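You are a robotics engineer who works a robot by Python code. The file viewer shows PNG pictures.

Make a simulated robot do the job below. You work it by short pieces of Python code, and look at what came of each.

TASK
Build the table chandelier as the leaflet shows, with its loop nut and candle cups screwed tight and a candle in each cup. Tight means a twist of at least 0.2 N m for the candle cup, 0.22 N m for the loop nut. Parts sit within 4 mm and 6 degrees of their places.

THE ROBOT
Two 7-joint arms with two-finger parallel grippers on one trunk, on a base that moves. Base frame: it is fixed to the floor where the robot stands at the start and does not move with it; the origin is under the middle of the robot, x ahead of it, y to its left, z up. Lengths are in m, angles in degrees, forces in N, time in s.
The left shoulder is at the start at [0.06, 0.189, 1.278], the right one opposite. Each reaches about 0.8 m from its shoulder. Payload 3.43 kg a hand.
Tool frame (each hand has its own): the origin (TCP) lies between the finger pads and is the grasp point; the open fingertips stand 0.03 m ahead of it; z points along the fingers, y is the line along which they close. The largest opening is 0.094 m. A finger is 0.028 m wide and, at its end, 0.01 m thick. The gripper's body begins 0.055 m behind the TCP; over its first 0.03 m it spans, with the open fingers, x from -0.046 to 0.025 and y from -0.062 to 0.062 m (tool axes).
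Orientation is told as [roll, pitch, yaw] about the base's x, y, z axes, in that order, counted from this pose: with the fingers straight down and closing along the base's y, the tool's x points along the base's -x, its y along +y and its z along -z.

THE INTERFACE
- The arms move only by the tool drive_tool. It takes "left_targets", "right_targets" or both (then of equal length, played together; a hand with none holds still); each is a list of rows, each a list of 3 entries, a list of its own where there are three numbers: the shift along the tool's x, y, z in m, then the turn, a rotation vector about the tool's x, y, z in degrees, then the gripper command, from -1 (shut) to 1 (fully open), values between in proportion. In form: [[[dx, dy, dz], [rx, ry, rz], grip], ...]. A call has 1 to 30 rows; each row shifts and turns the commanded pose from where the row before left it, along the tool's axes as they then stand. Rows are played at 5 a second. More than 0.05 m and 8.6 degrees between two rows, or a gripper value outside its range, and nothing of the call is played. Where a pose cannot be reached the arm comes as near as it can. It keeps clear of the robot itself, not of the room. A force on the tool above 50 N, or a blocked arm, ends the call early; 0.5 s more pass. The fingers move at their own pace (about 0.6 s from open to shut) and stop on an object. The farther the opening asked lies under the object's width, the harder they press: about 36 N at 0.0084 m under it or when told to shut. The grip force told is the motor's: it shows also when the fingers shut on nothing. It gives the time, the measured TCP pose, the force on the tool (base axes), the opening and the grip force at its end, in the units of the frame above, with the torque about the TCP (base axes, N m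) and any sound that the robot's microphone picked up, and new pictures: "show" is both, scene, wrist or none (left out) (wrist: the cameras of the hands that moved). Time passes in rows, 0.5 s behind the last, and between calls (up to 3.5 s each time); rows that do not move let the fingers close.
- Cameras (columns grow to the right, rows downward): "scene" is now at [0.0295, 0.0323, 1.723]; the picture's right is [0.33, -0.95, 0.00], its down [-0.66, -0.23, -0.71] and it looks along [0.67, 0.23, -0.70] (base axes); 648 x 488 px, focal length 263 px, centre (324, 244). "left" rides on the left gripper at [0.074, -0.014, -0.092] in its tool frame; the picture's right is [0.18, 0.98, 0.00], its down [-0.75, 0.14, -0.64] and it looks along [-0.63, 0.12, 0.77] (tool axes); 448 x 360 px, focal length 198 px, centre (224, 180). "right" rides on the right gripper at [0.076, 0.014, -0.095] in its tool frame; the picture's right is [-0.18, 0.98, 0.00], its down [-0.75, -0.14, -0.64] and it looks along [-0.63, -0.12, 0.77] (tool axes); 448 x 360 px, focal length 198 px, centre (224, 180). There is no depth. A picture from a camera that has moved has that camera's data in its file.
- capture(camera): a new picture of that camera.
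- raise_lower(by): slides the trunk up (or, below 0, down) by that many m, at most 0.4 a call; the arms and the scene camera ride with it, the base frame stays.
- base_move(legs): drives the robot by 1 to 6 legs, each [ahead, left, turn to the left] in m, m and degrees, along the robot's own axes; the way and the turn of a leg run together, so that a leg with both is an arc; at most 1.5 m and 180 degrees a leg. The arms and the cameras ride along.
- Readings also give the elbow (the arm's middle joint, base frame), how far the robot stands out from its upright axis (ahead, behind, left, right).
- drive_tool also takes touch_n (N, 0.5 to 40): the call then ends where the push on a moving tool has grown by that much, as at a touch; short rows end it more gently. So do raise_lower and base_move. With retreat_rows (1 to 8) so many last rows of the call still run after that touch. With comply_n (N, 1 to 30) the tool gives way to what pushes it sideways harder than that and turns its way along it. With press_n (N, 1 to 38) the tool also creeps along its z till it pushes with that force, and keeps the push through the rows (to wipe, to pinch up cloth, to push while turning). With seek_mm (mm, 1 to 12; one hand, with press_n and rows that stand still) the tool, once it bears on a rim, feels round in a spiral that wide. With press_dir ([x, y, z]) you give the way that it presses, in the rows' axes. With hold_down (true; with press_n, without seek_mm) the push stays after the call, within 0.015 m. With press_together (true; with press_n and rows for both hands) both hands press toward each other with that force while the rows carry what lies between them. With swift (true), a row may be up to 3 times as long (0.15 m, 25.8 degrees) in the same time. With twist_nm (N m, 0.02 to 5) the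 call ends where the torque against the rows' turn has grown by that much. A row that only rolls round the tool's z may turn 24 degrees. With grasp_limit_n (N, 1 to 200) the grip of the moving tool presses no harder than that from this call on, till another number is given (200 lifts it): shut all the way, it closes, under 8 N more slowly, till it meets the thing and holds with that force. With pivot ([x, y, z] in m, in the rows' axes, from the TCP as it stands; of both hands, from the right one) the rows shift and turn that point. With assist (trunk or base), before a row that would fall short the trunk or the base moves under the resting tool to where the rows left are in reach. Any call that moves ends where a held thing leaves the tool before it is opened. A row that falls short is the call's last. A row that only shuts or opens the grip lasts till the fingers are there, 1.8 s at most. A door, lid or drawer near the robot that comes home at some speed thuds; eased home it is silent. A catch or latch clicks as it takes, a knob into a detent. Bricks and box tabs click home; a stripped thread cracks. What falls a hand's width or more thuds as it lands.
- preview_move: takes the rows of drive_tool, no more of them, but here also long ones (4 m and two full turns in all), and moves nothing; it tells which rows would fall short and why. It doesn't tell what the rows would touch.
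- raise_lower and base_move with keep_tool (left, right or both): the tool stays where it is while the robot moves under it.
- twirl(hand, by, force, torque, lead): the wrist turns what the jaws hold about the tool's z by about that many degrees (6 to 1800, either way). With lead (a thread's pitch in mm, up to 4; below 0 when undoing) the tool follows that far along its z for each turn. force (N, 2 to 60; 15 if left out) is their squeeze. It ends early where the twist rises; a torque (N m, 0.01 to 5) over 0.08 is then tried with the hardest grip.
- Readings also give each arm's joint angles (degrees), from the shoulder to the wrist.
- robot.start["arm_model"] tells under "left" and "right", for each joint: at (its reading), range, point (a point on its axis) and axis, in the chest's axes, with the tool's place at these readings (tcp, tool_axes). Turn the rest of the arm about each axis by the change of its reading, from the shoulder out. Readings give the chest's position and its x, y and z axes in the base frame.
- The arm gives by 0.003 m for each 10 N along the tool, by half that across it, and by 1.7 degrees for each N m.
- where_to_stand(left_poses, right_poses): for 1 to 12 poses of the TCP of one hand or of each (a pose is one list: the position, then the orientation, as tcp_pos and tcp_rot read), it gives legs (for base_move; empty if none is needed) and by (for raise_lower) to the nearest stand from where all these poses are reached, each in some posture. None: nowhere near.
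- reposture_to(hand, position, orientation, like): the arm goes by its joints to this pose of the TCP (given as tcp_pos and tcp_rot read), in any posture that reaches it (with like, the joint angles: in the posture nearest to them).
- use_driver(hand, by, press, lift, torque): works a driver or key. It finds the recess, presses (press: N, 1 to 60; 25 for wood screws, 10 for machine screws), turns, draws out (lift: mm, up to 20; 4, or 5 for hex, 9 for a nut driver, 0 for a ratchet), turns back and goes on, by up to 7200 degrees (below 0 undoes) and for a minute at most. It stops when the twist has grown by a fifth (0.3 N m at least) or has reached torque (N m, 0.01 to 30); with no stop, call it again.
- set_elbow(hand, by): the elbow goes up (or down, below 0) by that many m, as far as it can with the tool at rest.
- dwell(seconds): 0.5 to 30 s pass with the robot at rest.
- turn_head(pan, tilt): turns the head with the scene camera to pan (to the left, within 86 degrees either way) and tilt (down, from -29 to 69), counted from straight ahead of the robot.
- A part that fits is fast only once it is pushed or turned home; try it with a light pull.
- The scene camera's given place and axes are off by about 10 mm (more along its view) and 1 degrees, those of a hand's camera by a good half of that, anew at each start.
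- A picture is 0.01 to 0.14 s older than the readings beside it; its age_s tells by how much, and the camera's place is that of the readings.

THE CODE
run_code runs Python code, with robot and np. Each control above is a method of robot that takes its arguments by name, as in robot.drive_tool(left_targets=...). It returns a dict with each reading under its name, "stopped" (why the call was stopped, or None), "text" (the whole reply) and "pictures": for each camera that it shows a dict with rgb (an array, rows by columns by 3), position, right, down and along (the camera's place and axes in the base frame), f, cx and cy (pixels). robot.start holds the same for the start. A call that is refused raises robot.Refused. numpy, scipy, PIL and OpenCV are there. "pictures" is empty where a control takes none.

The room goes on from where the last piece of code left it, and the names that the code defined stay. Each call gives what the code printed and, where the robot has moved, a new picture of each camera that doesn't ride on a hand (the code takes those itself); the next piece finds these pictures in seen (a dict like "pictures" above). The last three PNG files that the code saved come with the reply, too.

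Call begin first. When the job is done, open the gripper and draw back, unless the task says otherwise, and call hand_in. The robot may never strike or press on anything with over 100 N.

Request:
begin()

```text
The code runs in /workdir/runs/start0.
clock: 0.0
left_tcp_pos: [0.2384, 0.5008, 1.1664]
left_tcp_rot: [-0.1, 0.0, 0.0]
left_contact_force: [1.1, -0.2, -1.5]
left_ft_torque: [0.02, 0.01, 0.01]
left_grip_width: 0.0937
left_finger_force: 0.0
left_joint angles: [60.2, 18.9, 7.9, 112.3, 0.0, 41.0, -60.2]
left_elbow: [0.1343, 0.3214, 1.5521]
right_tcp_pos: [0.3316, -0.1099, 1.093]
right_tcp_rot: [0.0, 0.0, 0.0]
right_contact_force: [0.0, -0.1, -0.1]
right_ft_torque: [-0.04, 0.0, 0.02]
right_grip_width: 0.0941
right_finger_force: 0.2
right_joint angles: [-15.9, 13.5, 21.8, 124.8, 0.0, 19.9, 15.9]
right_elbow: [0.2099, -0.1465, 1.5453]
trunk travel left (down, up): [-0.85, 0.14]
robot x, y, heading: [0.0013, 0.001, 0.1]
stands out: [0.381, 0.23, 0.562, 0.269]
chest position: [0.0019, 0.0011, 1.2776]
chest axes: [[1.0, 0.0, -0.0008], [0.0, 1.0, -0.0011], [0.0008, 0.0011, 1.0]]
head pan, tilt: [19.1, 44.5]
at 0 s; pictures: scene
```

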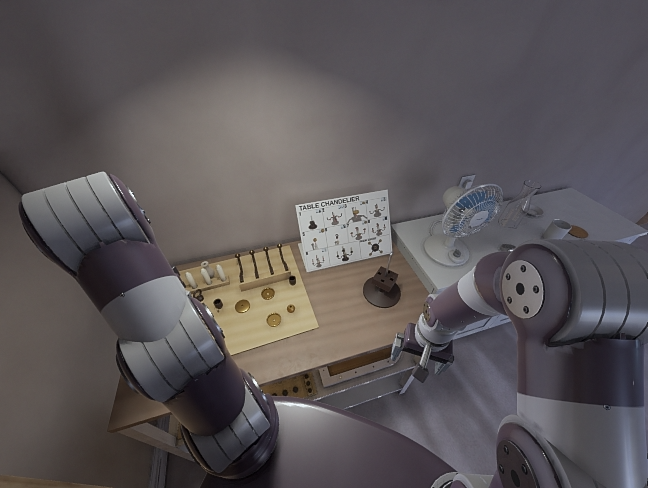

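```python
from PIL import Image
import os
print(os.getcwd())
print(robot.start.keys())
print(robot.start['arm_model'])
def save(p,name,scale=2,crop=None):
    im=Image.fromarray(p['rgb'] if isinstance(p,dict) else p)
    if crop: im=im.crop(crop)
    im=im.resize((int(im.width*scale),int(im.height*scale)),Image.LANCZOS)
    im.save(name)
for c in ['scene','left','right']:
    r=robot.capture(camera=c)
    p=r['pictures'][c]
    print({k:v for k,v in p.items() if k!='rgb'})
    if c=='scene': save(p,c+'.png',4,(150,170,450,400))
    else: save(p,c+'.png',2)
print(r['text'])
```

```text
/workdir/runs/start0
dict_keys(['stopped', 'text', 'clock', 'left_tcp_pos', 'left_tcp_rot', 'left_contact_force', 'left_ft_torque', 'left_grip_width', 'left_finger_force', 'left_joint angles', 'left_elbow', 'right_tcp_pos', 'right_tcp_rot', 'right_contact_force', 'right_ft_torque', 'right_grip_width', 'right_finger_force', 'right_joint angles', 'right_elbow', 'trunk travel left (down, up)', 'robot x, y, heading', 'stands out', 'chest position', 'chest axes', 'head pan, tilt', 'pictures', 'arm_model'])
{'left': {'at': [60.16, 18.85, 7.92, 112.26, -0.01, 40.96, -60.16], 'range': [[-129.0, 129.0], [-18.0, 155.0], [-26.0, 95.0], [2.0, 147.0], [-164.0, 164.0], [-115.0, 55.0], [-172.0, 172.0]], 'point': [[0.059, 0.1875, -0.0993], [0.059, 0.1874, 0.0007], [0.0844, 0.2318, 0.151], [0.1352, 0.3205, 0.2772], [0.1765, 0.3925, 0.2347], [0.2367, 0.4972, 0.096], [0.2367, 0.4973, 0.026]], 'axis': [[-0.0008, -0.0011, 1.0], [-0.8674, 0.4976, -0.0002], [-0.8674, 0.4976, -0.0002], [-0.8674, 0.4976, -0.0002], [-0.3268, -0.5695, 0.7542], [-0.8674, 0.4976, -0.0001], [-0.0008, -0.0013, 1.0]], 'slides': [False, False, False, False, False, False, False], 'tcp': [0.2368, 0.4975, -0.109], 'tool_axes': [[-1.0, 0.0, -0.0008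], [0.0, 1.0, 0.0013], [0.0008, 0.0013, -1.0]]}, 'right': {'at': [-15.94, 13.5, 21.79, 124.82, -0.01, 19.89, 15.95], 'range': [[-129.0, 129.0], [-18.0, 155.0], [-26.0, 95.0], [2.0, 147.0], [-164.0, 164.0], [-115.0, 55.0], [-172.0, 172.0]], 'point': [[0.059, -0.1901, -0.0998], [0.059, -0.1902, 0.0002], [0.0945, -0.1802, 0.1547], [0.2098, -0.1474, 0.2643], [0.2695, -0.1303, 0.1948], [0.3298, -0.1129, 0.0219], [0.3299, -0.1128, -0.0481]], 'axis': [[0.0008, 0.0011, -1.0], [-0.2746, 0.9616, 0.0008], [-0.2746, 0.9616, 0.0008], [-0.2746, 0.9616, 0.0008], [0.3279, 0.0945, -0.94], [-0.2748, 0.9615, 0.0008], [0.0009, 0.0011, -1.0]], 'slides': [False, False, False, False, False, False, False], 'tcp': [0.33, -0.1127, -0.1831], 'tool_axes': [[-1.0, 0.0, -0.0009], [0.0, 1.0, 0.0011], [0.0009, 0.0011, -1.0]]}}
{'position': array([0.0295, 0.0323, 1.723 ]), 'right': array([ 3.265e-01, -9.452e-01,  8.000e-04]), 'down': array([-0.663 , -0.2296, -0.7125]), 'along': array([ 0.6736,  0.2321, -0.7017]), 'f': 263.0, 'cx': 324.0, 'cy': 244.0, 'age_s': 0.114}
{'position': array([0.1637, 0.4876, 1.259 ]), 'right': array([-1.840e-01,  9.829e-01, -8.000e-04]), 'down': array([0.7552, 0.1419, 0.6399]), 'along': array([ 0.6291,  0.1172, -0.7684]), 'f': 198.1, 'cx': 224.0, 'cy': 180.0, 'age_s': 0.104}
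{'position': array([ 0.2554, -0.0965,  1.1891]), 'right': array([ 0.1841,  0.9829, -0.001 ]), 'down': array([ 0.7551, -0.1407,  0.6404]), 'along': array([ 0.6294, -0.1186, -0.768 ]), 'f': 198.1, 'cx': 224.0, 'cy': 180.0, 'age_s': 0.095}
taken
at 0 s; pictures: scene.png, left.png, right.png
```

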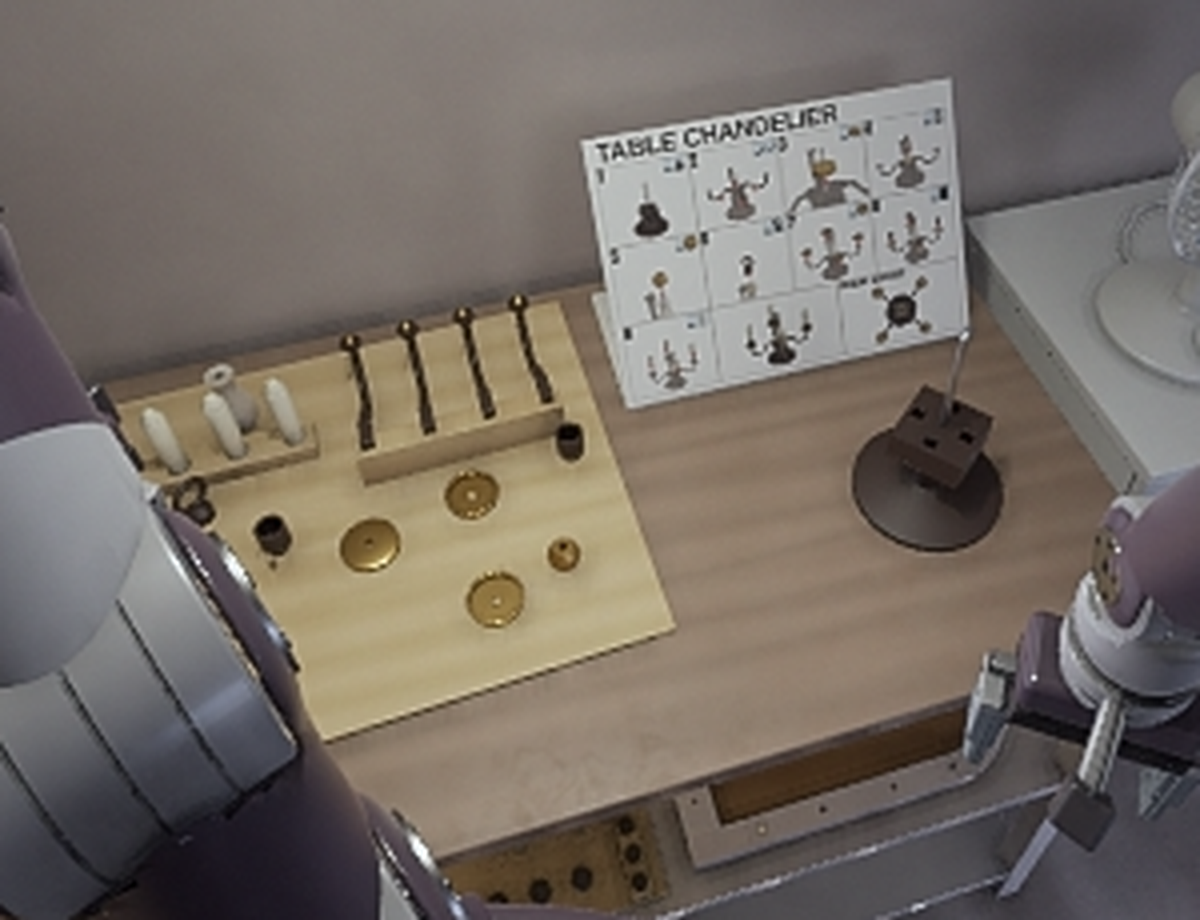

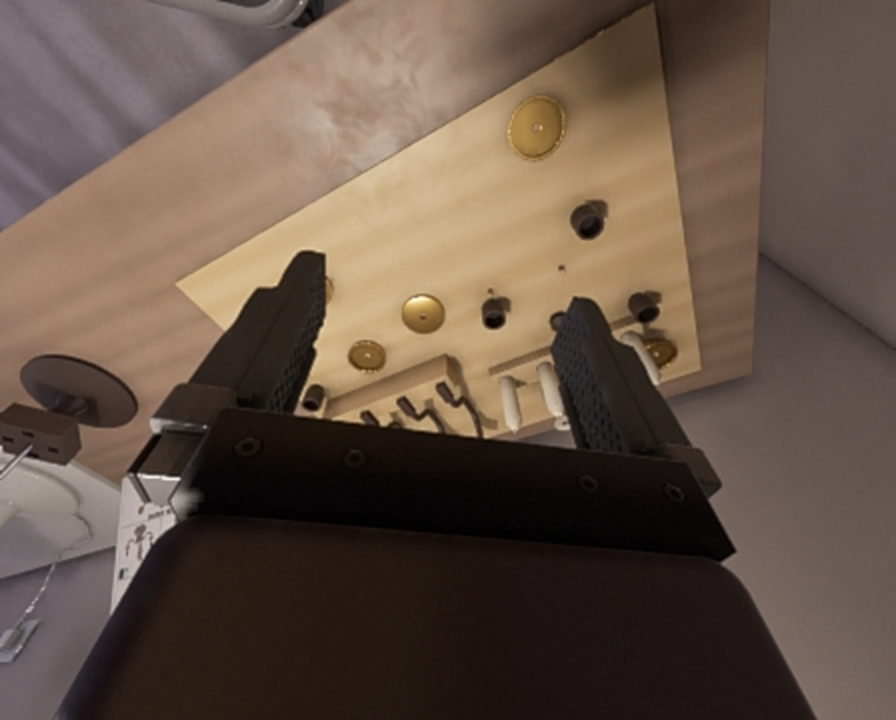

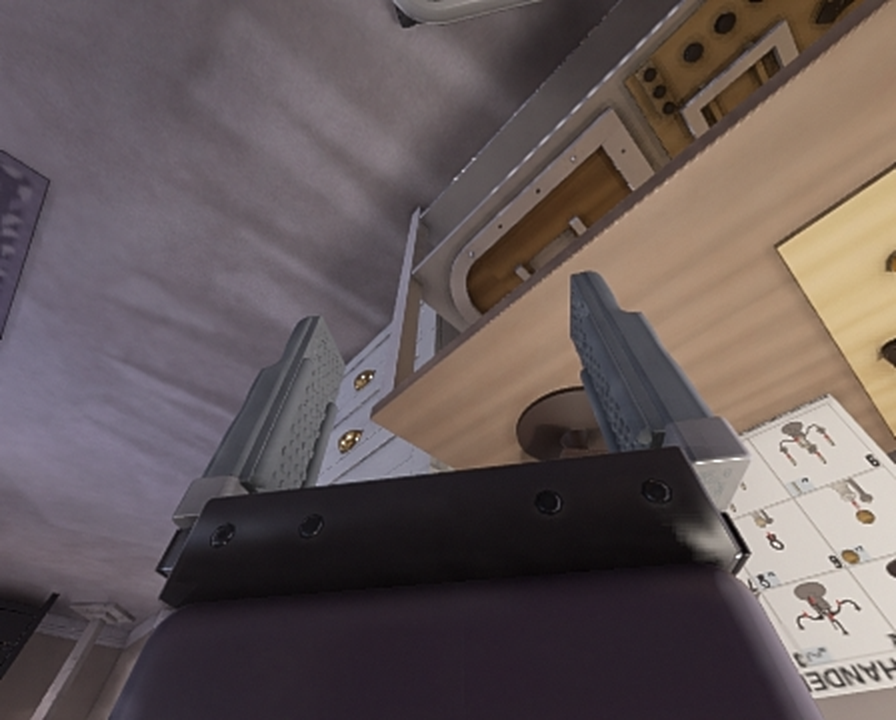

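```python
from scipy.spatial.transform import Rotation as Rot
import cv2, time, pickle
np.set_printoptions(precision=4,suppress=True,linewidth=150)
R0=np.diag([-1.,1,-1])
def rpy2R(r): return Rot.from_euler('xyz',r,degrees=True).as_matrix()@R0
def R2rpy(R): return Rot.from_matrix(R@R0.T).as_euler('xyz',degrees=True)
def ray(p,u,v):
    d=np.array(p['along'])+np.array(p['right'])*(u-p['cx'])/p['f']+np.array(p['down'])*(v-p['cy'])/p['f']
    return np.array(p['position']),d/np.linalg.norm(d)
def onz(p,u,v,z):
    o,d=ray(p,u,v); return o+d*(z-o[2])/d[2]
def proj(p,X):
    d=np.asarray(X,float)-p['position']; a=d@p['along']
    return np.stack([p['cx']+p['f']*(d@p['right'])/a,p['cy']+p['f']*(d@p['down'])/a],-1)
def tri(obs):
    A=np.zeros((3,3));b=np.zeros(3)
    rs=[ray(*o) for o in obs]
    for o,d in rs:
        M=np.eye(3)-np.outer(d,d);A+=M;b+=M@o
    X=np.linalg.solve(A,b)
    return X,[float(np.round(np.linalg.norm(np.cross(X-o,d))*1000,1)) for o,d in rs]
def cap(c): return robot.capture(camera=c)['pictures'][c]
S0,L0,Rr0=cap('scene'),cap('left'),cap('right')
sc=lambda x,y:(S0,150+x/4,170+y/4)
print('tray corner',tri([sc(674,630),(L0,176/2,284/2),(Rr0,776/2,246/2)]))
print('cover',tri([sc(370,543),(L0,423/2,315/2)]))
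print('dish',tri([sc(472,495),(L0,367/2,356/2)]))
print('rodtop', tri([sc(966,337),(L0,0,237)]))
for n,(x,y) in dict(base=(927,490),tl=(632,406),tr=(968,337),trayfr=(560,302),edge1=(450,860),edge2=(960,700)).items():
    print(n,onz(*sc(x,y),0.85))
```

```text
tray corner (array([0.4744, 0.1987, 0.814 ]), [8.9, 6.4, 6.3])
cover (array([0.4481, 0.5089, 0.8376]), [5.6, 5.6])
dish (array([0.5315, 0.4426, 0.8349]), [5.7, 5.7])
rodtop (array([0.7346, 0.0021, 0.9768]), [32.6, 32.6])
base [0.6825 0.0137 0.85  ]
tl [0.6868 0.331  0.85  ]
tr [0.906  0.0069 0.85  ]
trayfr [0.8057 0.4689 0.85  ]
edge1 [0.2243 0.2981 0.85  ]
edge2 [ 0.478  -0.0512  0.85  ]
at 0 s; pictures: none, as the robot has not moved
```

```python
ims=[]
for pan,tilt in [(80,45),(-50,50),(36,69)]:
    r=robot.turn_head(pan=pan,tilt=tilt)
    save(r['pictures']['scene'],f'h{pan}.png',1.5)
print(r['text'])
```

```text
clock: 6.2
left_tcp_pos: [0.2388, 0.5008, 1.1663]
left_tcp_rot: [-0.1, 0.1, 0.0]
left_contact_force: [1.3, -0.6, 0.5]
left_ft_torque: [0.01, -0.01, 0.02]
left_grip_width: 0.0937
left_finger_force: 0.1
left_joint angles: [60.1, 18.9, 7.9, 112.2, 0.0, 41.1, -60.1]
left_elbow: [0.1343, 0.3214, 1.5521]
right_tcp_pos: [0.3315, -0.1096, 1.093]
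right_tcp_rot: [0.0, 0.1, 0.0]
right_contact_force: [0.8, -0.5, -0.4]
right_ft_torque: [-0.02, 0.0, -0.02]
right_grip_width: 0.0941
right_finger_force: 0.0
right_joint angles: [-16.0, 13.5, 21.8, 124.8, -0.2, 20.0, 16.2]
right_elbow: [0.2131, -0.1454, 1.5412]
trunk travel left (down, up): [-0.85, 0.14]
robot x, y, heading: [0.0013, 0.001, 0.1]
stands out: [0.381, 0.23, 0.562, 0.269]
chest position: [0.0019, 0.0011, 1.2776]
chest axes: [[1.0, 0.0, -0.0008], [0.0, 1.0, -0.0011], [0.0008, 0.0011, 1.0]]
head pan, tilt: [36.1, 68.8]
at 6 s; pictures: scene, h80.png, h-50.png, h36.png
```

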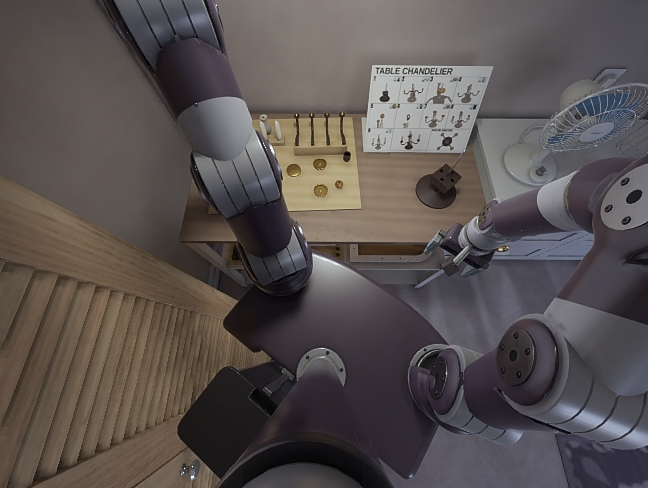

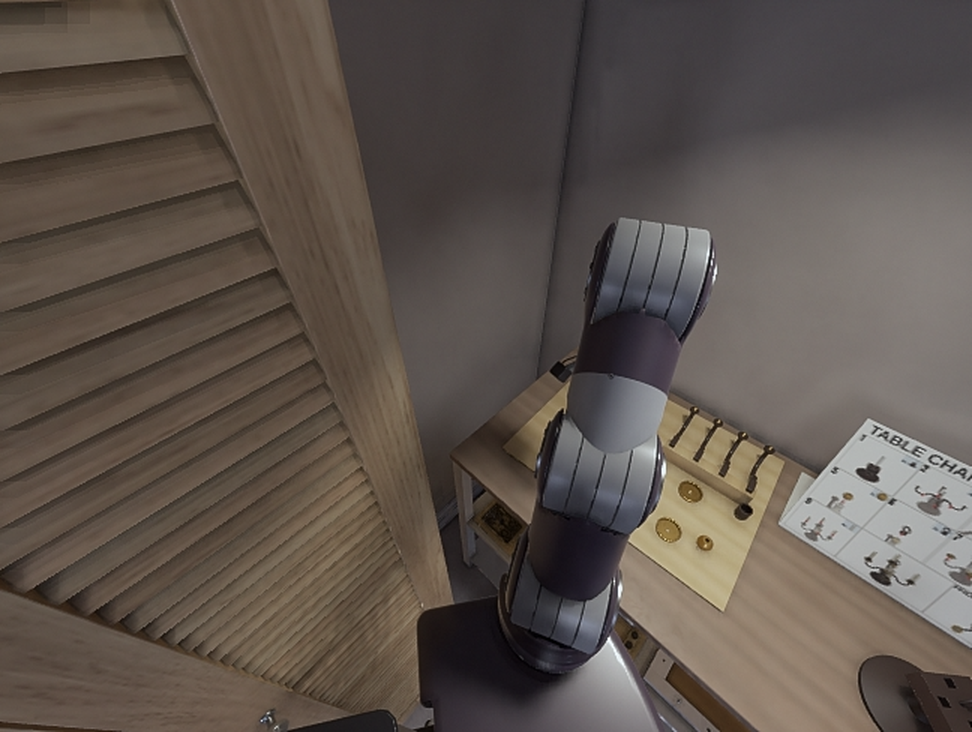

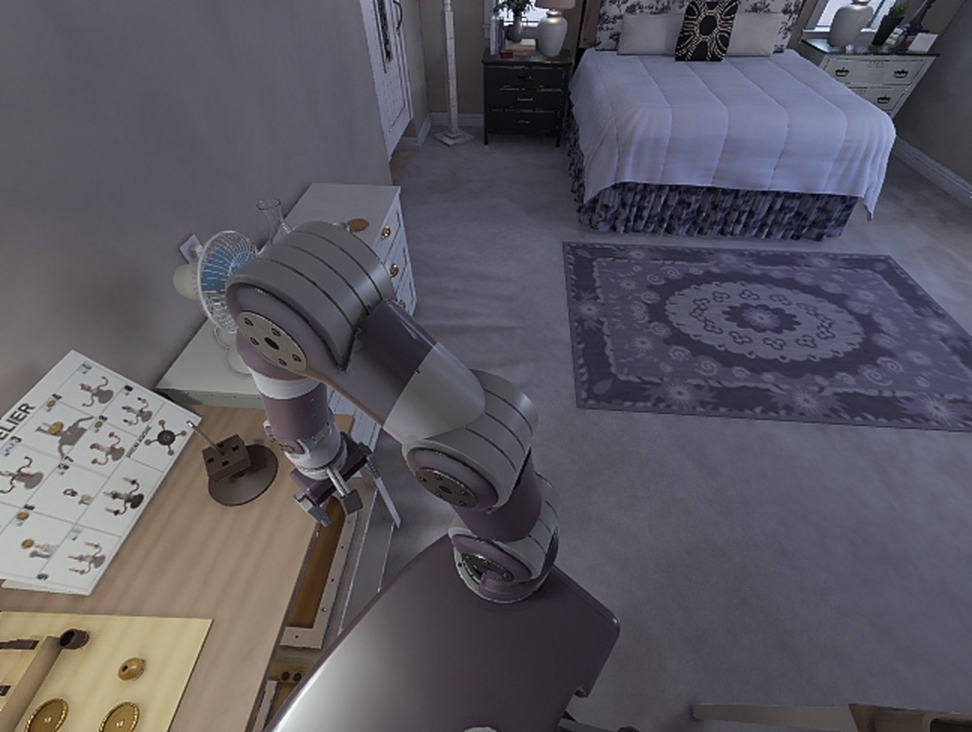

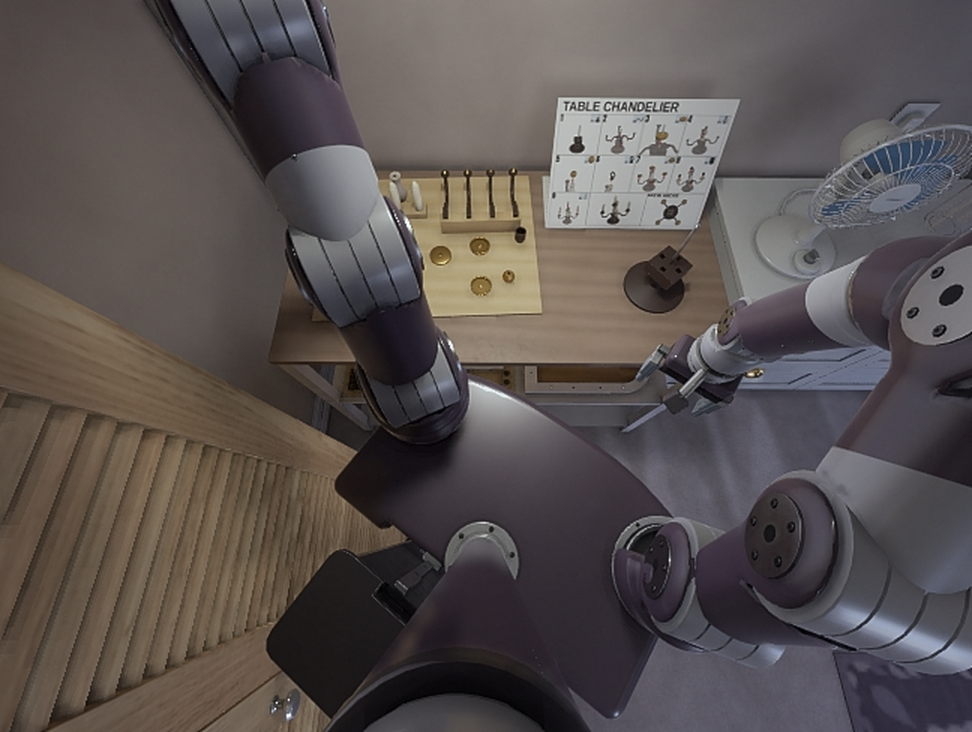

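```python
ST={'r':r}
GR={'left':1.0,'right':1.0}
def upd(r):
    if 'left_tcp_pos' in r: ST['r']=r
    return r
def pose(h):
    r=ST['r']; return np.array(r[h+'_tcp_pos'],float),rpy2R(r[h+'_tcp_rot'])
def mkrows(p0,Ra,p1,Rb,grip,step=0.04,ang=8.0,nmin=1):
    rv=Rot.from_matrix(Ra.T@Rb).as_rotvec()
    n=int(max(nmin,np.ceil(np.linalg.norm(p1-p0)/step-1e-9),np.ceil(np.degrees(np.linalg.norm(rv))/ang-1e-9)))
    rows=[];Rc=Ra
    for i in range(n):
        d=Rc.T@((p1-p0)/n)
        rows.append([d.tolist(),np.degrees(rv/n).tolist(),float(grip)])
        Rc=Rc@Rot.from_rotvec(rv/n).as_matrix()
    return rows
def brief(r,h):
    print(h,'pos',np.array(r[h+'_tcp_pos']),'rot',r[h+'_tcp_rot'],'F',r[h+'_contact_force'],'T',r[h+'_ft_torque'],'w',r[h+'_grip_width'],'ff',r[h+'_finger_force'],'stop',r['stopped'])
def drive(h,rows,**kw):
    r=upd(robot.drive_tool(**{h+'_targets':rows},**kw)); GR[h]=rows[-1][2]; return r
def goto(h,p,R=None,grip=None,step=0.04,ang=8.0,**kw):
    p0,Ra=pose(h)
    if R is None: R=Ra
    if grip is None: grip=GR[h]
    rows=mkrows(p0,Ra,np.array(p,float),R,grip,step,ang)
    for i in range(0,len(rows),30):
        r=drive(h,rows[i:i+30],**kw)
        if r['stopped']: break
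    return r
r=goto('left',[0.33,0.24,1.2]); print(r['text'])
r=goto('right',[0.31,-0.2,1.2]); brief(r,'right')
```

```text
clock: 8.6
left_tcp_pos: [0.3296, 0.2391, 1.2023]
left_tcp_rot: [-0.1, 0.1, 0.0]
left_contact_force: [-0.2, 0.0, -0.2]
left_ft_torque: [-0.03, 0.02, 0.0]
left_grip_width: 0.0937
left_finger_force: 0.0
left_joint angles: [10.6, 1.2, 9.4, 127.7, 0.1, 41.8, -10.6]
left_elbow: [0.1235, 0.2008, 1.5866]
right_tcp_pos: [0.3321, -0.1109, 1.0939]
right_tcp_rot: [0.0, 0.1, 0.0]
right_contact_force: [0.1, 0.2, -0.3]
right_ft_torque: [-0.05, 0.0, -0.01]
right_grip_width: 0.0941
right_finger_force: 0.1
right_joint angles: [-16.0, 13.5, 21.8, 124.8, -0.2, 20.0, 16.2]
right_elbow: [0.2131, -0.1454, 1.5412]
left joints allow a turn about the tool's z of: [160.0, -180.0]
trunk travel left (down, up): [-0.85, 0.14]
robot x, y, heading: [0.0013, 0.001, 0.1]
stands out: [0.381, 0.23, 0.301, 0.27]
chest position: [0.0011, 0.0008, 1.2782]
chest axes: [[1.0, 0.0, -0.001], [0.0, 1.0, -0.0002], [0.001, 0.0002, 1.0]]
head pan, tilt: [36.1, 68.8]
right pos [ 0.3072 -0.2017  1.2005] rot [0.2, -0.1, 0.0] F [-0.4, -0.4, -0.2] T [0.01, -0.02, 0.01] w 0.0941 ff 0.0 stop None
at 10 s; pictures: scene
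```

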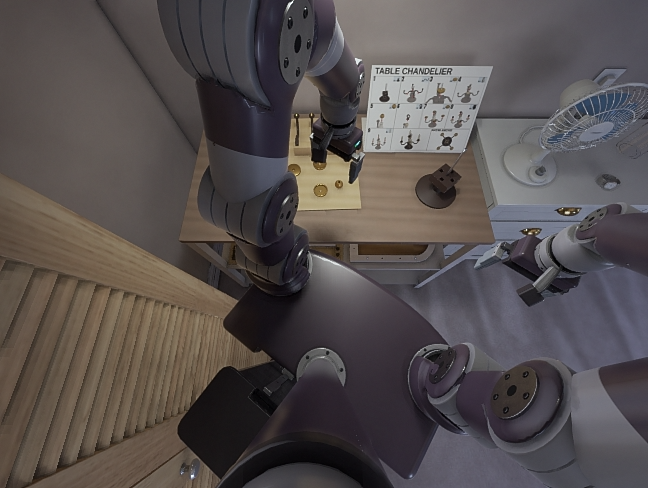

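```python
r=upd(robot.base_move(legs=[[0.088,-0.121,0],[0,0,36]]));print(r['text'])
r=upd(robot.turn_head(pan=0,tilt=55))
save(r['pictures']['scene'],'s.png',2)
```

```text
clock: 12.8
left_tcp_pos: [0.2073, 0.2656, 1.2017]
left_tcp_rot: [-0.2, -0.1, 36.5]
left_contact_force: [-0.7, 0.5, 0.0]
left_ft_torque: [0.01, -0.01, -0.02]
left_grip_width: 0.0937
left_finger_force: 0.1
left_joint angles: [10.6, 1.2, 9.4, 127.7, 0.2, 41.7, -10.7]
left_elbow: [0.0691, 0.1137, 1.5866]
right_tcp_pos: [0.4538, -0.1005, 1.1994]
right_tcp_rot: [0.0, 0.1, 36.5]
right_contact_force: [0.0, -0.3, 0.1]
right_ft_torque: [-0.02, 0.02, 0.02]
right_grip_width: 0.0941
right_finger_force: 0.0
right_joint angles: [3.0, -4.0, 12.2, 131.4, -0.2, 40.5, -2.9]
right_elbow: [0.2849, -0.2125, 1.5885]
trunk travel left (down, up): [-0.85, 0.14]
robot x, y, heading: [0.0873, -0.122, 36.8]
stands out: [0.377, 0.247, 0.301, 0.264]
chest position: [0.0861, -0.1202, 1.2769]
chest axes: [[0.8039, 0.5948, -0.0006], [-0.5948, 0.8039, -0.0005], [0.0002, 0.0008, 1.0]]
head pan, tilt: [36.1, 68.8]
at 14 s; pictures: scene, s.png
```

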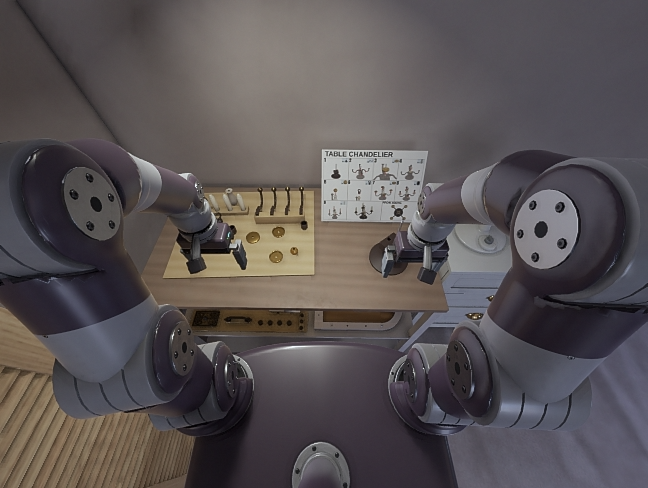

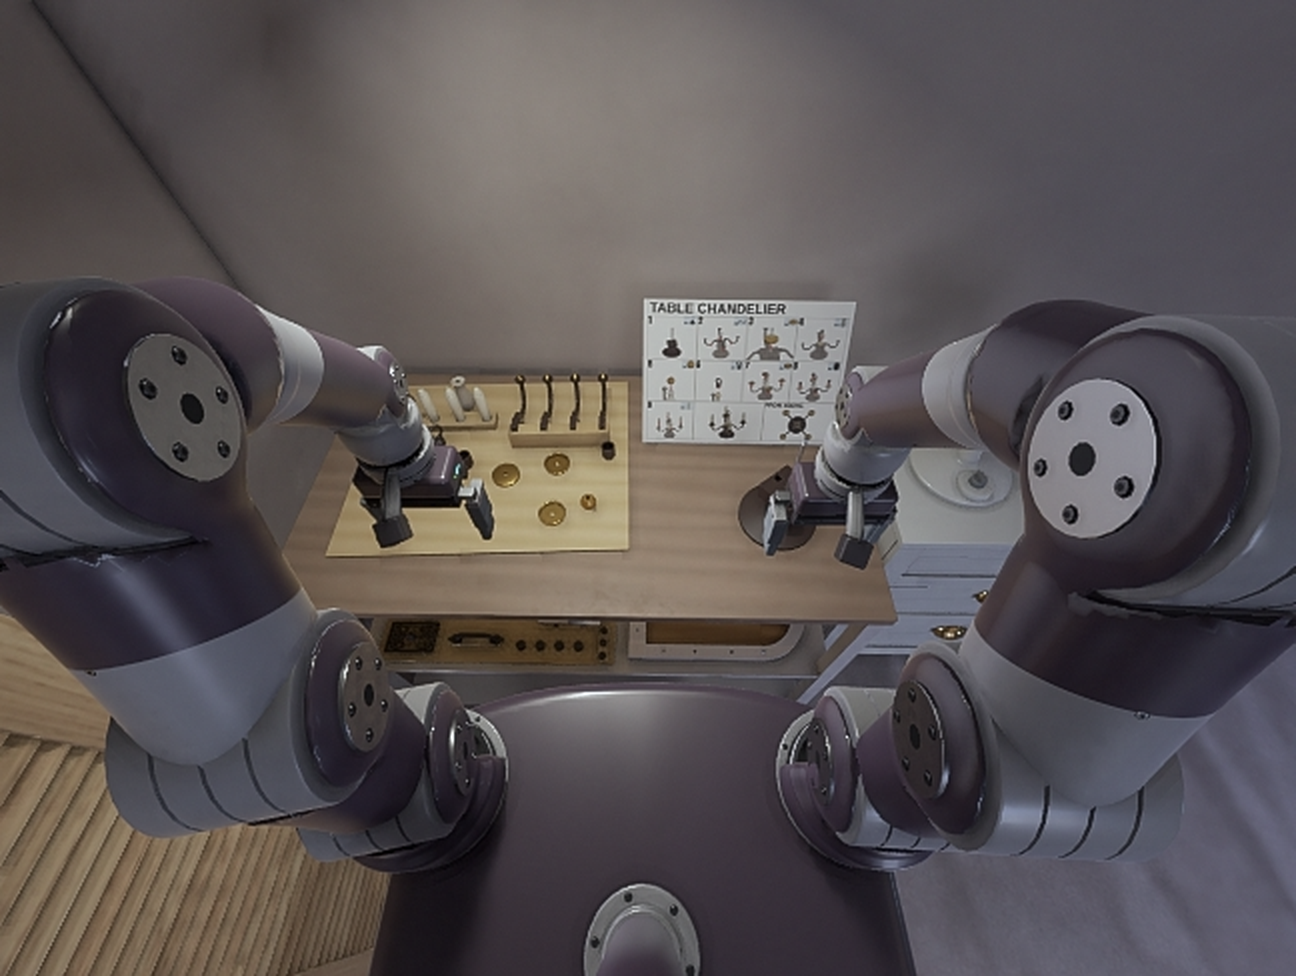

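```python
TH=36.0
W=Rot.from_euler('z',TH,degrees=True).as_matrix()
def T2B(p): return W@np.array(p,float)
def B2T(p): return W.T@np.array(p,float)
def RT(yaw=0,pitch=0,roll=0):
    # tool orientation in table frame: yaw about z; pitch>0 tips the fingers forward (away, along -tool x)
    return W@Rot.from_euler('z',yaw,degrees=True).as_matrix()@Rot.from_euler('y',-pitch,degrees=True).as_matrix()@Rot.from_euler('x',roll,degrees=True).as_matrix()@R0
S1=r['pictures']['scene']; R1=cap('right'); L1=cap('left')
save(R1,'r.png',2); save(L1,'l.png',2)
s1=lambda x,y:(S1,x/2,y/2)
for n,a,b in [('TL',sc(581,140),s1(644,298)),('TR',sc(950,78),s1(856,302)),('BL',sc(632,406),s1(642,442)),('trayc',sc(674,630),s1(629,548))]:
    X,e=tri([a,b]);print(n,B2T(X),e)
for n,a in dict(tl=s1(329,556),tr=s1(629,548),e1=s1(400,615),e2=s1(894,622),fr=s1(627,382)).items(): print(n,B2T(onz(*a,0.82)))
print(B2T(pose('left')[0]),B2T(pose('right')[0]))
```

```text
TL [ 0.9006 -0.1324  1.0907] [2.6, 2.6]
TR [ 0.8907 -0.5361  1.0928] [3.4, 3.4]
BL [ 0.7196 -0.1298  0.8806] [4.5, 4.5]
trayc [ 0.4937 -0.1086  0.8379] [1.5, 1.5]
tl [0.4788 0.4581 0.82  ]
tr [ 0.5017 -0.1076  0.82  ]
e1 [0.3642 0.2915 0.82  ]
e2 [ 0.3603 -0.5751  0.82  ]
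fr [ 0.9512 -0.0889  0.82  ]
[0.3239 0.0925 1.2017] [ 0.3081 -0.3487  1.1993]
at 14 s; pictures: r.png, l.png
```

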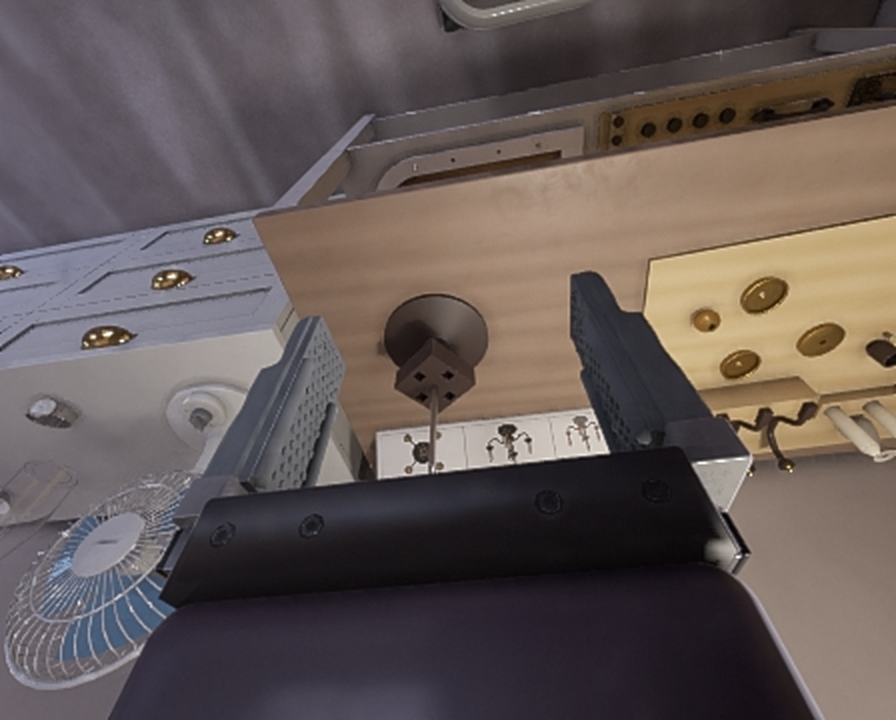

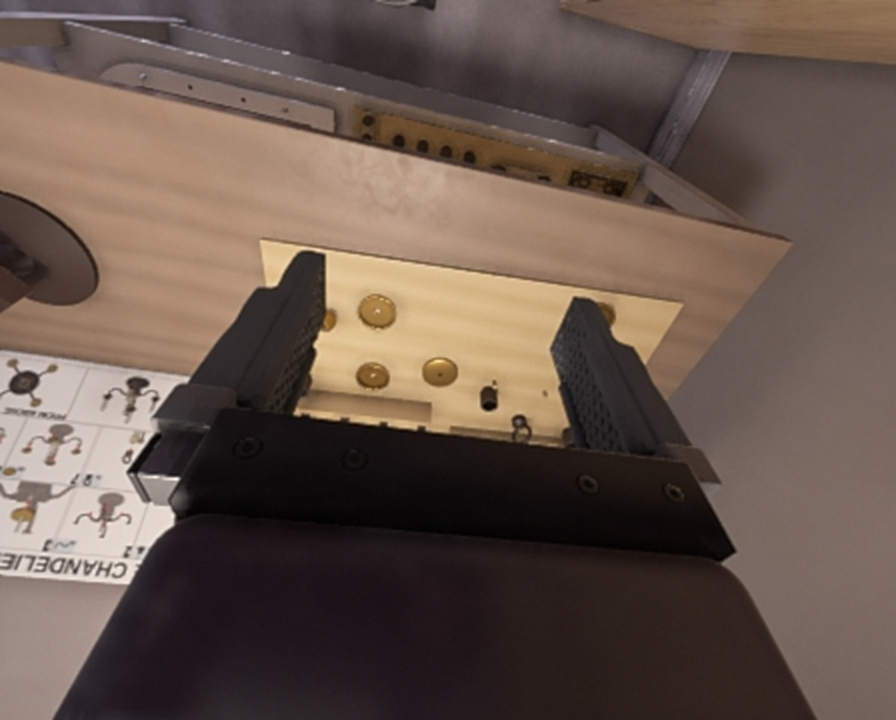

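```python
for z in (0.0,0.1,0.2,0.3): print(z,B2T(onz(R1,480/2,30/2,z)))
print('rodtop',[B2T(tri([sc(966,337),s1(805,447)])[0])],tri([sc(966,337),s1(805,447)])[1])
X,e=tri([sc(930,442),(R1,420/2,375/2)]);print('slot?',B2T(X),e)
for n,a in dict(arm1=s1(517,424),arm4=s1(603,420),cup=s1(608,455),ball=s1(588,503),dish1=s1(552,514),dish2=s1(557,463),cover=s1(506,475),vase=s1(460,405)).items(): print(n,B2T(onz(*a,0.835)))
def P6(p,R): return list(map(float,T2B(p)))+list(map(float,R2rpy(R)))
print(robot.where_to_stand(left_poses=[P6([0.82,0.1,0.92],RT()),P6([0.82,0.25,0.92],RT())])['text'])
```

```text
0.0 [ 0.2455 -0.2596  0.    ]
0.1 [ 0.2443 -0.2654  0.1   ]
0.2 [ 0.2431 -0.2712  0.2   ]
0.3 [ 0.242 -0.277  0.3  ]
rodtop [array([ 0.5667, -0.3962,  1.0557])] [5.7, 5.7]
slot? [ 0.6645 -0.4584  0.7847] [8.2, 8.2]
arm1 [0.801 0.149 0.835]
arm4 [ 0.8148 -0.0405  0.835 ]
cup [ 0.7156 -0.0569  0.835 ]
ball [ 0.5936 -0.0238  0.835 ]
dish1 [0.5672 0.0446 0.835 ]
dish2 [0.6931 0.0486 0.835 ]
cover [0.6608 0.1502 0.835 ]
vase [0.8572 0.2875 0.835 ]
legs: None
by: None
at 14 s; pictures: scene
```

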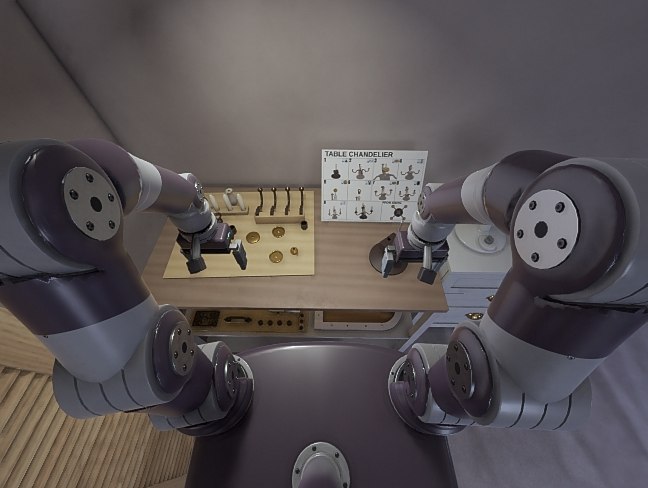

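```python
r=upd(robot.base_move(legs=[[0.08,0,-0.5]]));print(r['text'])
from scipy.optimize import least_squares
AM=robot.start['arm_model']
def fk(h,q,all_=False):
    m=AM[h];R=np.eye(3);t=np.zeros(3);pts=[]
    for i in range(7):
        a=np.array(m['axis'][i]);a/=np.linalg.norm(a);p=np.array(m['point'][i])
        pts.append(R@p+t)
        Ri=Rot.from_rotvec(a*np.radians(q[i]-m['at'][i])).as_matrix()
        t=R@(p-Ri@p)+t;R=R@Ri
    P=R@np.array(m['tcp'])+t;Rt=R@np.array(m['tool_axes']).T
    return (P,Rt,pts) if all_ else (P,Rt)
def chest():
    r=ST['r'];return np.array(r['chest position']),np.array(r['chest axes']).T
def ik(h,pB,RB,q0=None,dz=0,dxy=(0,0)):
    c,C=chest();c=c+np.array([0,0,dz])+T2B([dxy[0],dxy[1],0])
    p=C.T@(pB-c);R=C.T@RB
    rg=np.array(AM[h]['range'])
    if q0 is None:q0=ST['r'][h+'_joint angles']
    q0=np.clip(q0,rg[:,0]+1.1,rg[:,1]-1.1)
    def f(q):
        P,Rt=fk(h,q);return np.r_[(P-p)*1000,Rot.from_matrix(Rt.T@R).as_rotvec()*200,(q-q0)*0.002]
    s=least_squares(f,q0,bounds=(rg[:,0]+1,rg[:,1]-1))
    return s.x.round(0),round(float(np.linalg.norm(s.fun[:6])),1)
for h in ('left','right'):
    c,C=chest();P,Rt=fk(h,ST['r'][h+'_joint angles']);print(c+C@P,pose(h)[0],R2rpy(C@Rt))
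print(B2T(chest()[0]))
for u in (0.7,0.75,0.8,0.85):
  for dz in (0,-0.15):
    print(u,dz,ik('left',T2B([u,0.05,0.92]),RT(),dz=dz),ik('left',T2B([u,0.05,0.92]),RT(0,30),dz=dz))
```

```text
clock: 15.8
left_tcp_pos: [0.2799, 0.3149, 1.2009]
left_tcp_rot: [-0.1, 0.3, 36.0]
left_contact_force: [0.1, -0.4, 0.1]
left_ft_torque: [0.01, 0.05, 0.02]
left_grip_width: 0.0937
left_finger_force: 0.1
left_joint angles: [10.6, 1.3, 9.4, 127.6, 0.1, 41.8, -10.6]
left_elbow: [0.134, 0.1629, 1.5885]
right_tcp_pos: [0.5213, -0.0537, 1.1987]
right_tcp_rot: [-0.2, 0.4, 35.9]
right_contact_force: [-0.3, 0.8, 0.1]
right_ft_torque: [-0.03, 0.02, 0.02]
right_grip_width: 0.0941
right_finger_force: 0.1
right_joint angles: [3.1, -3.9, 12.2, 131.4, -0.1, 40.5, -3.0]
right_elbow: [0.3491, -0.1675, 1.5898]
trunk travel left (down, up): [-0.85, 0.14]
robot x, y, heading: [0.1506, -0.0741, 36.0]
stands out: [0.381, 0.256, 0.301, 0.264]
chest position: [0.1539, -0.0708, 1.2777]
chest axes: [[0.8094, 0.5873, -0.0033], [-0.5873, 0.8094, -0.0001], [0.0026, 0.002, 1.0]]
head pan, tilt: [0.1, 55.0]
[0.279  0.3133 1.2019] [0.2799 0.3149 1.2009] [-0.027   0.2285 36.0467]
[ 0.5209 -0.0563  1.1987] [ 0.5213 -0.0537  1.1987] [ 0.0036  0.3403 35.9424]
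[ 0.0829 -0.1477  1.2777]
0.7 0 (array([ 1., 90., -6., 42.,  0., 54., -1.]), 0.0) (array([ 1., 70.,  9., 76., -7., -5.,  6.]), 0.0)
0.7 -0.15 (array([  1.,  69., -12.,  67.,   0.,  54.,  -1.]), 10.1) (array([ 1., 47., 10., 87.,  6.,  6., -7.]), 0.0)
0.75 0 (array([  1.,  98., -12.,  34.,   0.,  54.,  -1.]), 27.3) (array([ 1., 79.,  4., 61.,  6.,  6., -7.]), 0.0)
0.75 -0.15 (array([  1.,  74., -12.,  56.,   0.,  54.,  -1.]), 32.1) (array([ 1., 57.,  4., 74.,  2., 16., -3.]), 0.0)
0.8 0 (array([  1., 103., -12.,  23.,   0.,  54.,  -1.]), 59.3) (array([ 1., 96., -7., 37.,  1., 24., -2.]), 0.0)
0.8 -0.15 (array([  1.,  80., -12.,  45.,   0.,  54.,  -1.]), 56.7) (array([ 1., 70., -3., 55.,  1., 28., -2.]), 0.0)
0.85 0 (array([  1., 104., -12.,  20.,   0.,  51.,  -1.]), 95.0) (array([  1., 108., -12.,  20.,   1.,  30.,  -2.]), 31.8)
0.85 -0.15 (array([  1.,  85., -12.,  34.,   0.,  54.,  -1.]), 84.7) (array([  1.,  93., -12.,  20.,   1.,  48.,  -1.]), 9.6)
at 16 s; pictures: scene
```

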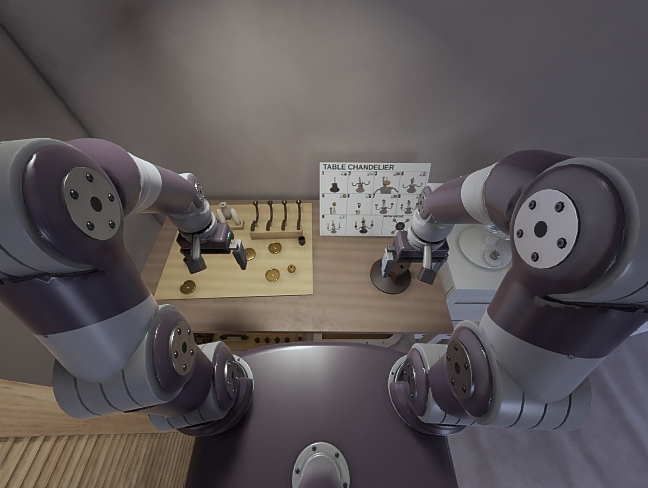

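```python
def gT(h,p,R=None,**kw): return goto(h,T2B(p),R,**kw)
def pT(h): return B2T(pose(h)[0])
def show(p,name,scale=2.5,crop=None,rot=True):
    im=Image.fromarray(p['rgb'])
    if crop: im=im.crop(crop)
    im=im.resize((int(im.width*scale),int(im.height*scale)),Image.BICUBIC)
    if rot: im=im.rotate(180)
    im.save(name)
r=gT('right',[0.5,-0.25,1.2],RT(0,30));brief(r,'right')
r=gT('right',[0.73,-0.25,1.13],RT(0,30));brief(r,'right')
p=cap('right');show(p,'a.png',3,(0,0,448,260))
```

```text
right pos [0.5489 0.0893 1.2021] rot [0.0, -30.3, 36.2] F [-0.1, -0.1, -0.7] T [0.01, -0.03, -0.02] w 0.0941 ff 0.0 stop None
right pos [0.7386 0.2255 1.1301] rot [-0.1, -29.8, 35.7] F [0.4, -0.5, 0.4] T [-0.03, 0.02, 0.01] w 0.0941 ff 0.1 stop None
at 20 s; pictures: scene, a.png
```

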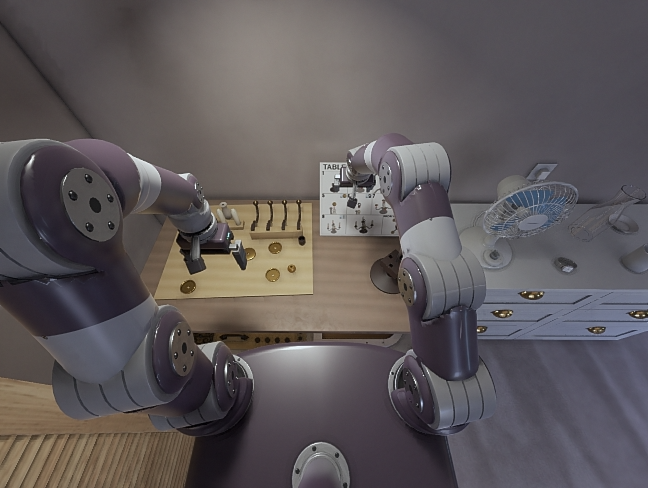

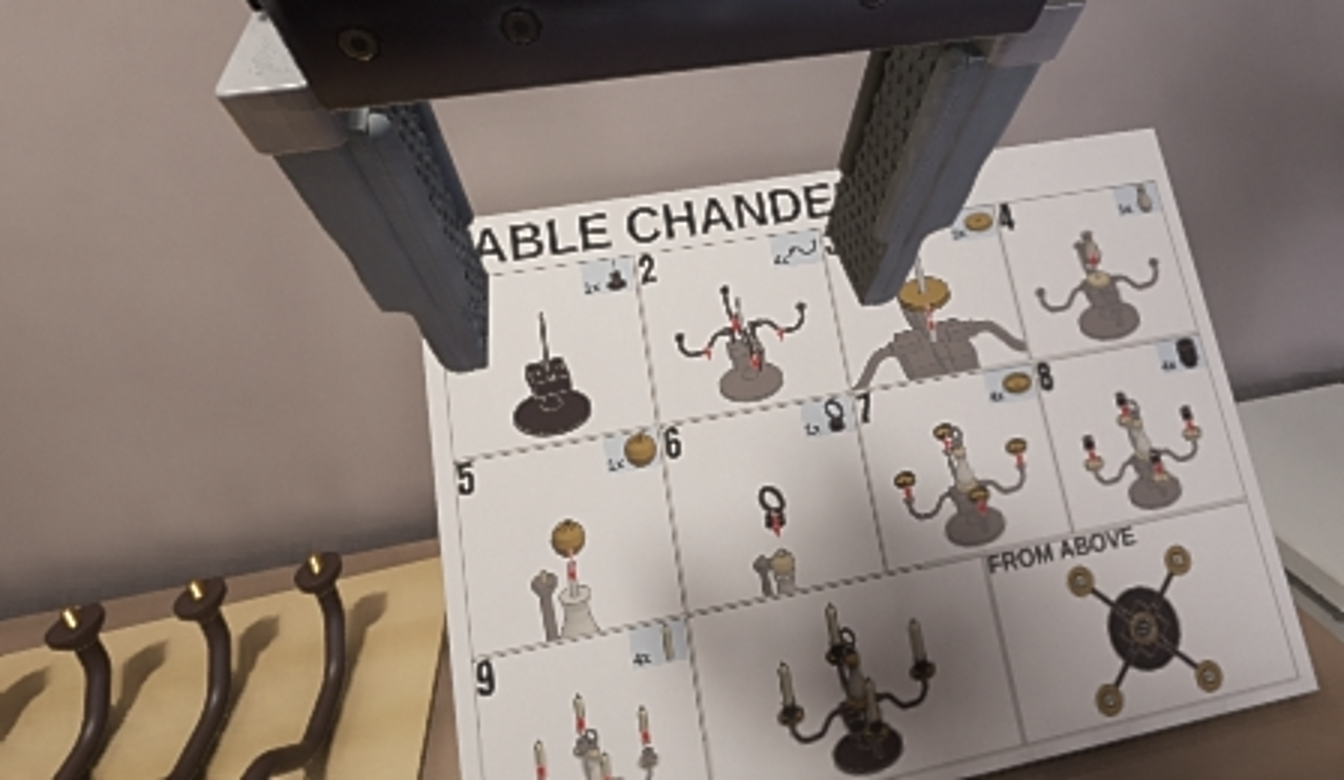

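```python
pa=p
A=lambda x,y:(pa,448-x/3,260-y/3)
for n,a,b in [('TR',A(1153,130),s1(856,302)),('BR',A(1318,690),sc(968,337))]:
    X,e=tri([a,b]);print(n,B2T(X),e)
r=gT('right',[0.79,-0.33,1.10],RT(0,30));brief(r,'right')
pb=cap('right');show(pb,'a.png',3,(0,0,448,260))
```

```text
TR [ 0.8846 -0.5326  1.0949] [1.7, 1.7]
BR [ 0.7555 -0.5426  0.8371] [8.0, 8.0]
right pos [0.8336 0.1961 1.0998] rot [0.5, -30.2, 36.0] F [0.1, 0.2, -0.2] T [-0.02, 0.02, 0.02] w 0.0941 ff 0.0 stop None
at 21 s; pictures: scene, a.png
```

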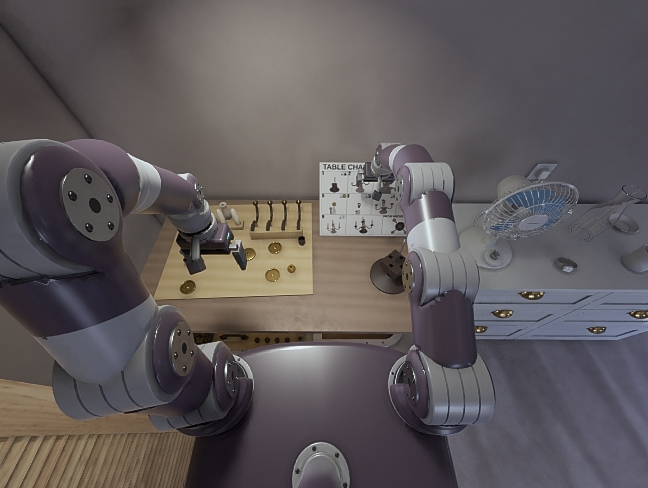

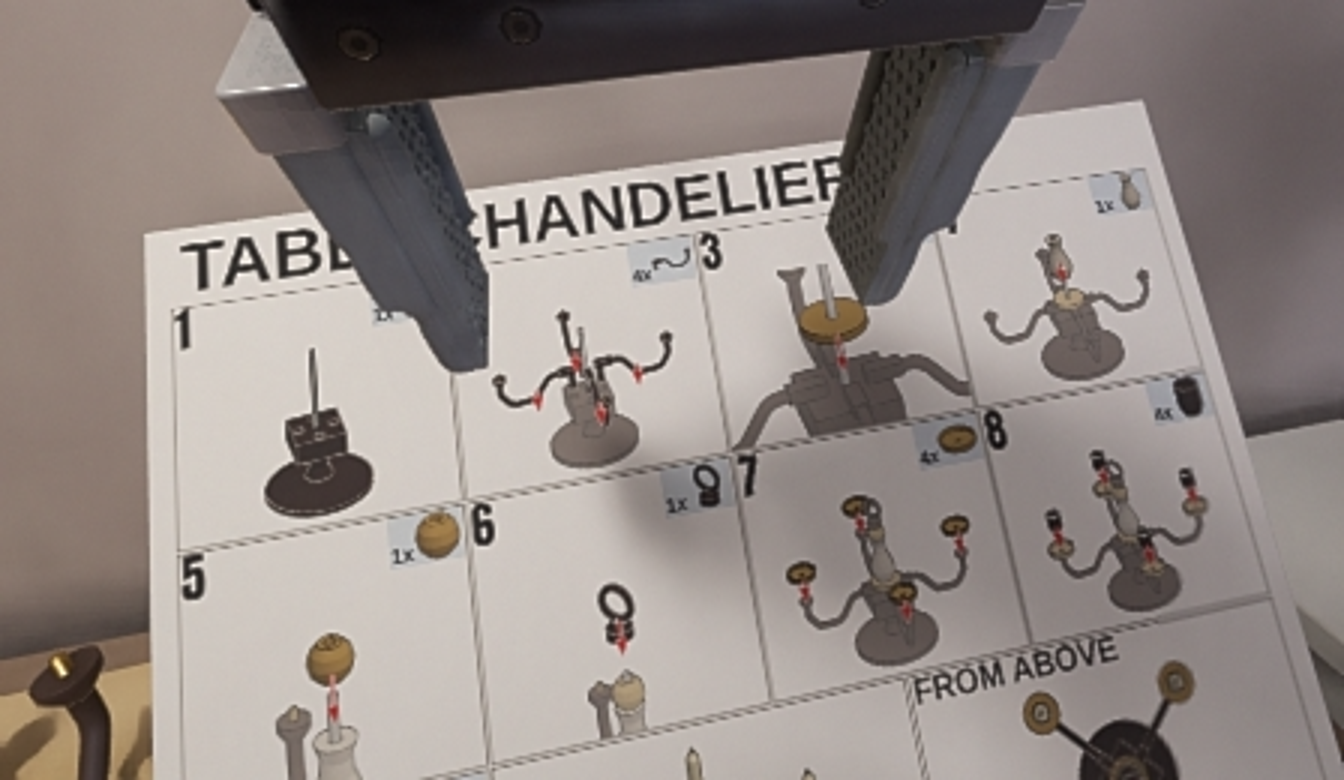

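```python
show(pb,'c.png',6,(60,70,260,210))
r=gT('right',[0.75,-0.26,1.10],RT(0,30))
r=gT('right',[0.745,-0.26,1.0],RT(0,35));brief(r,'right')
pc=cap('right');show(pc,'a.png',3,(0,0,448,260))
```

```text
right pos [0.7539 0.2261 1.001 ] rot [0.2, -34.9, 35.4] F [-0.6, 0.6, 0.1] T [0.0, -0.01, -0.01] w 0.0941 ff 0.0 stop None
at 23 s; pictures: scene, c.png, a.png
```

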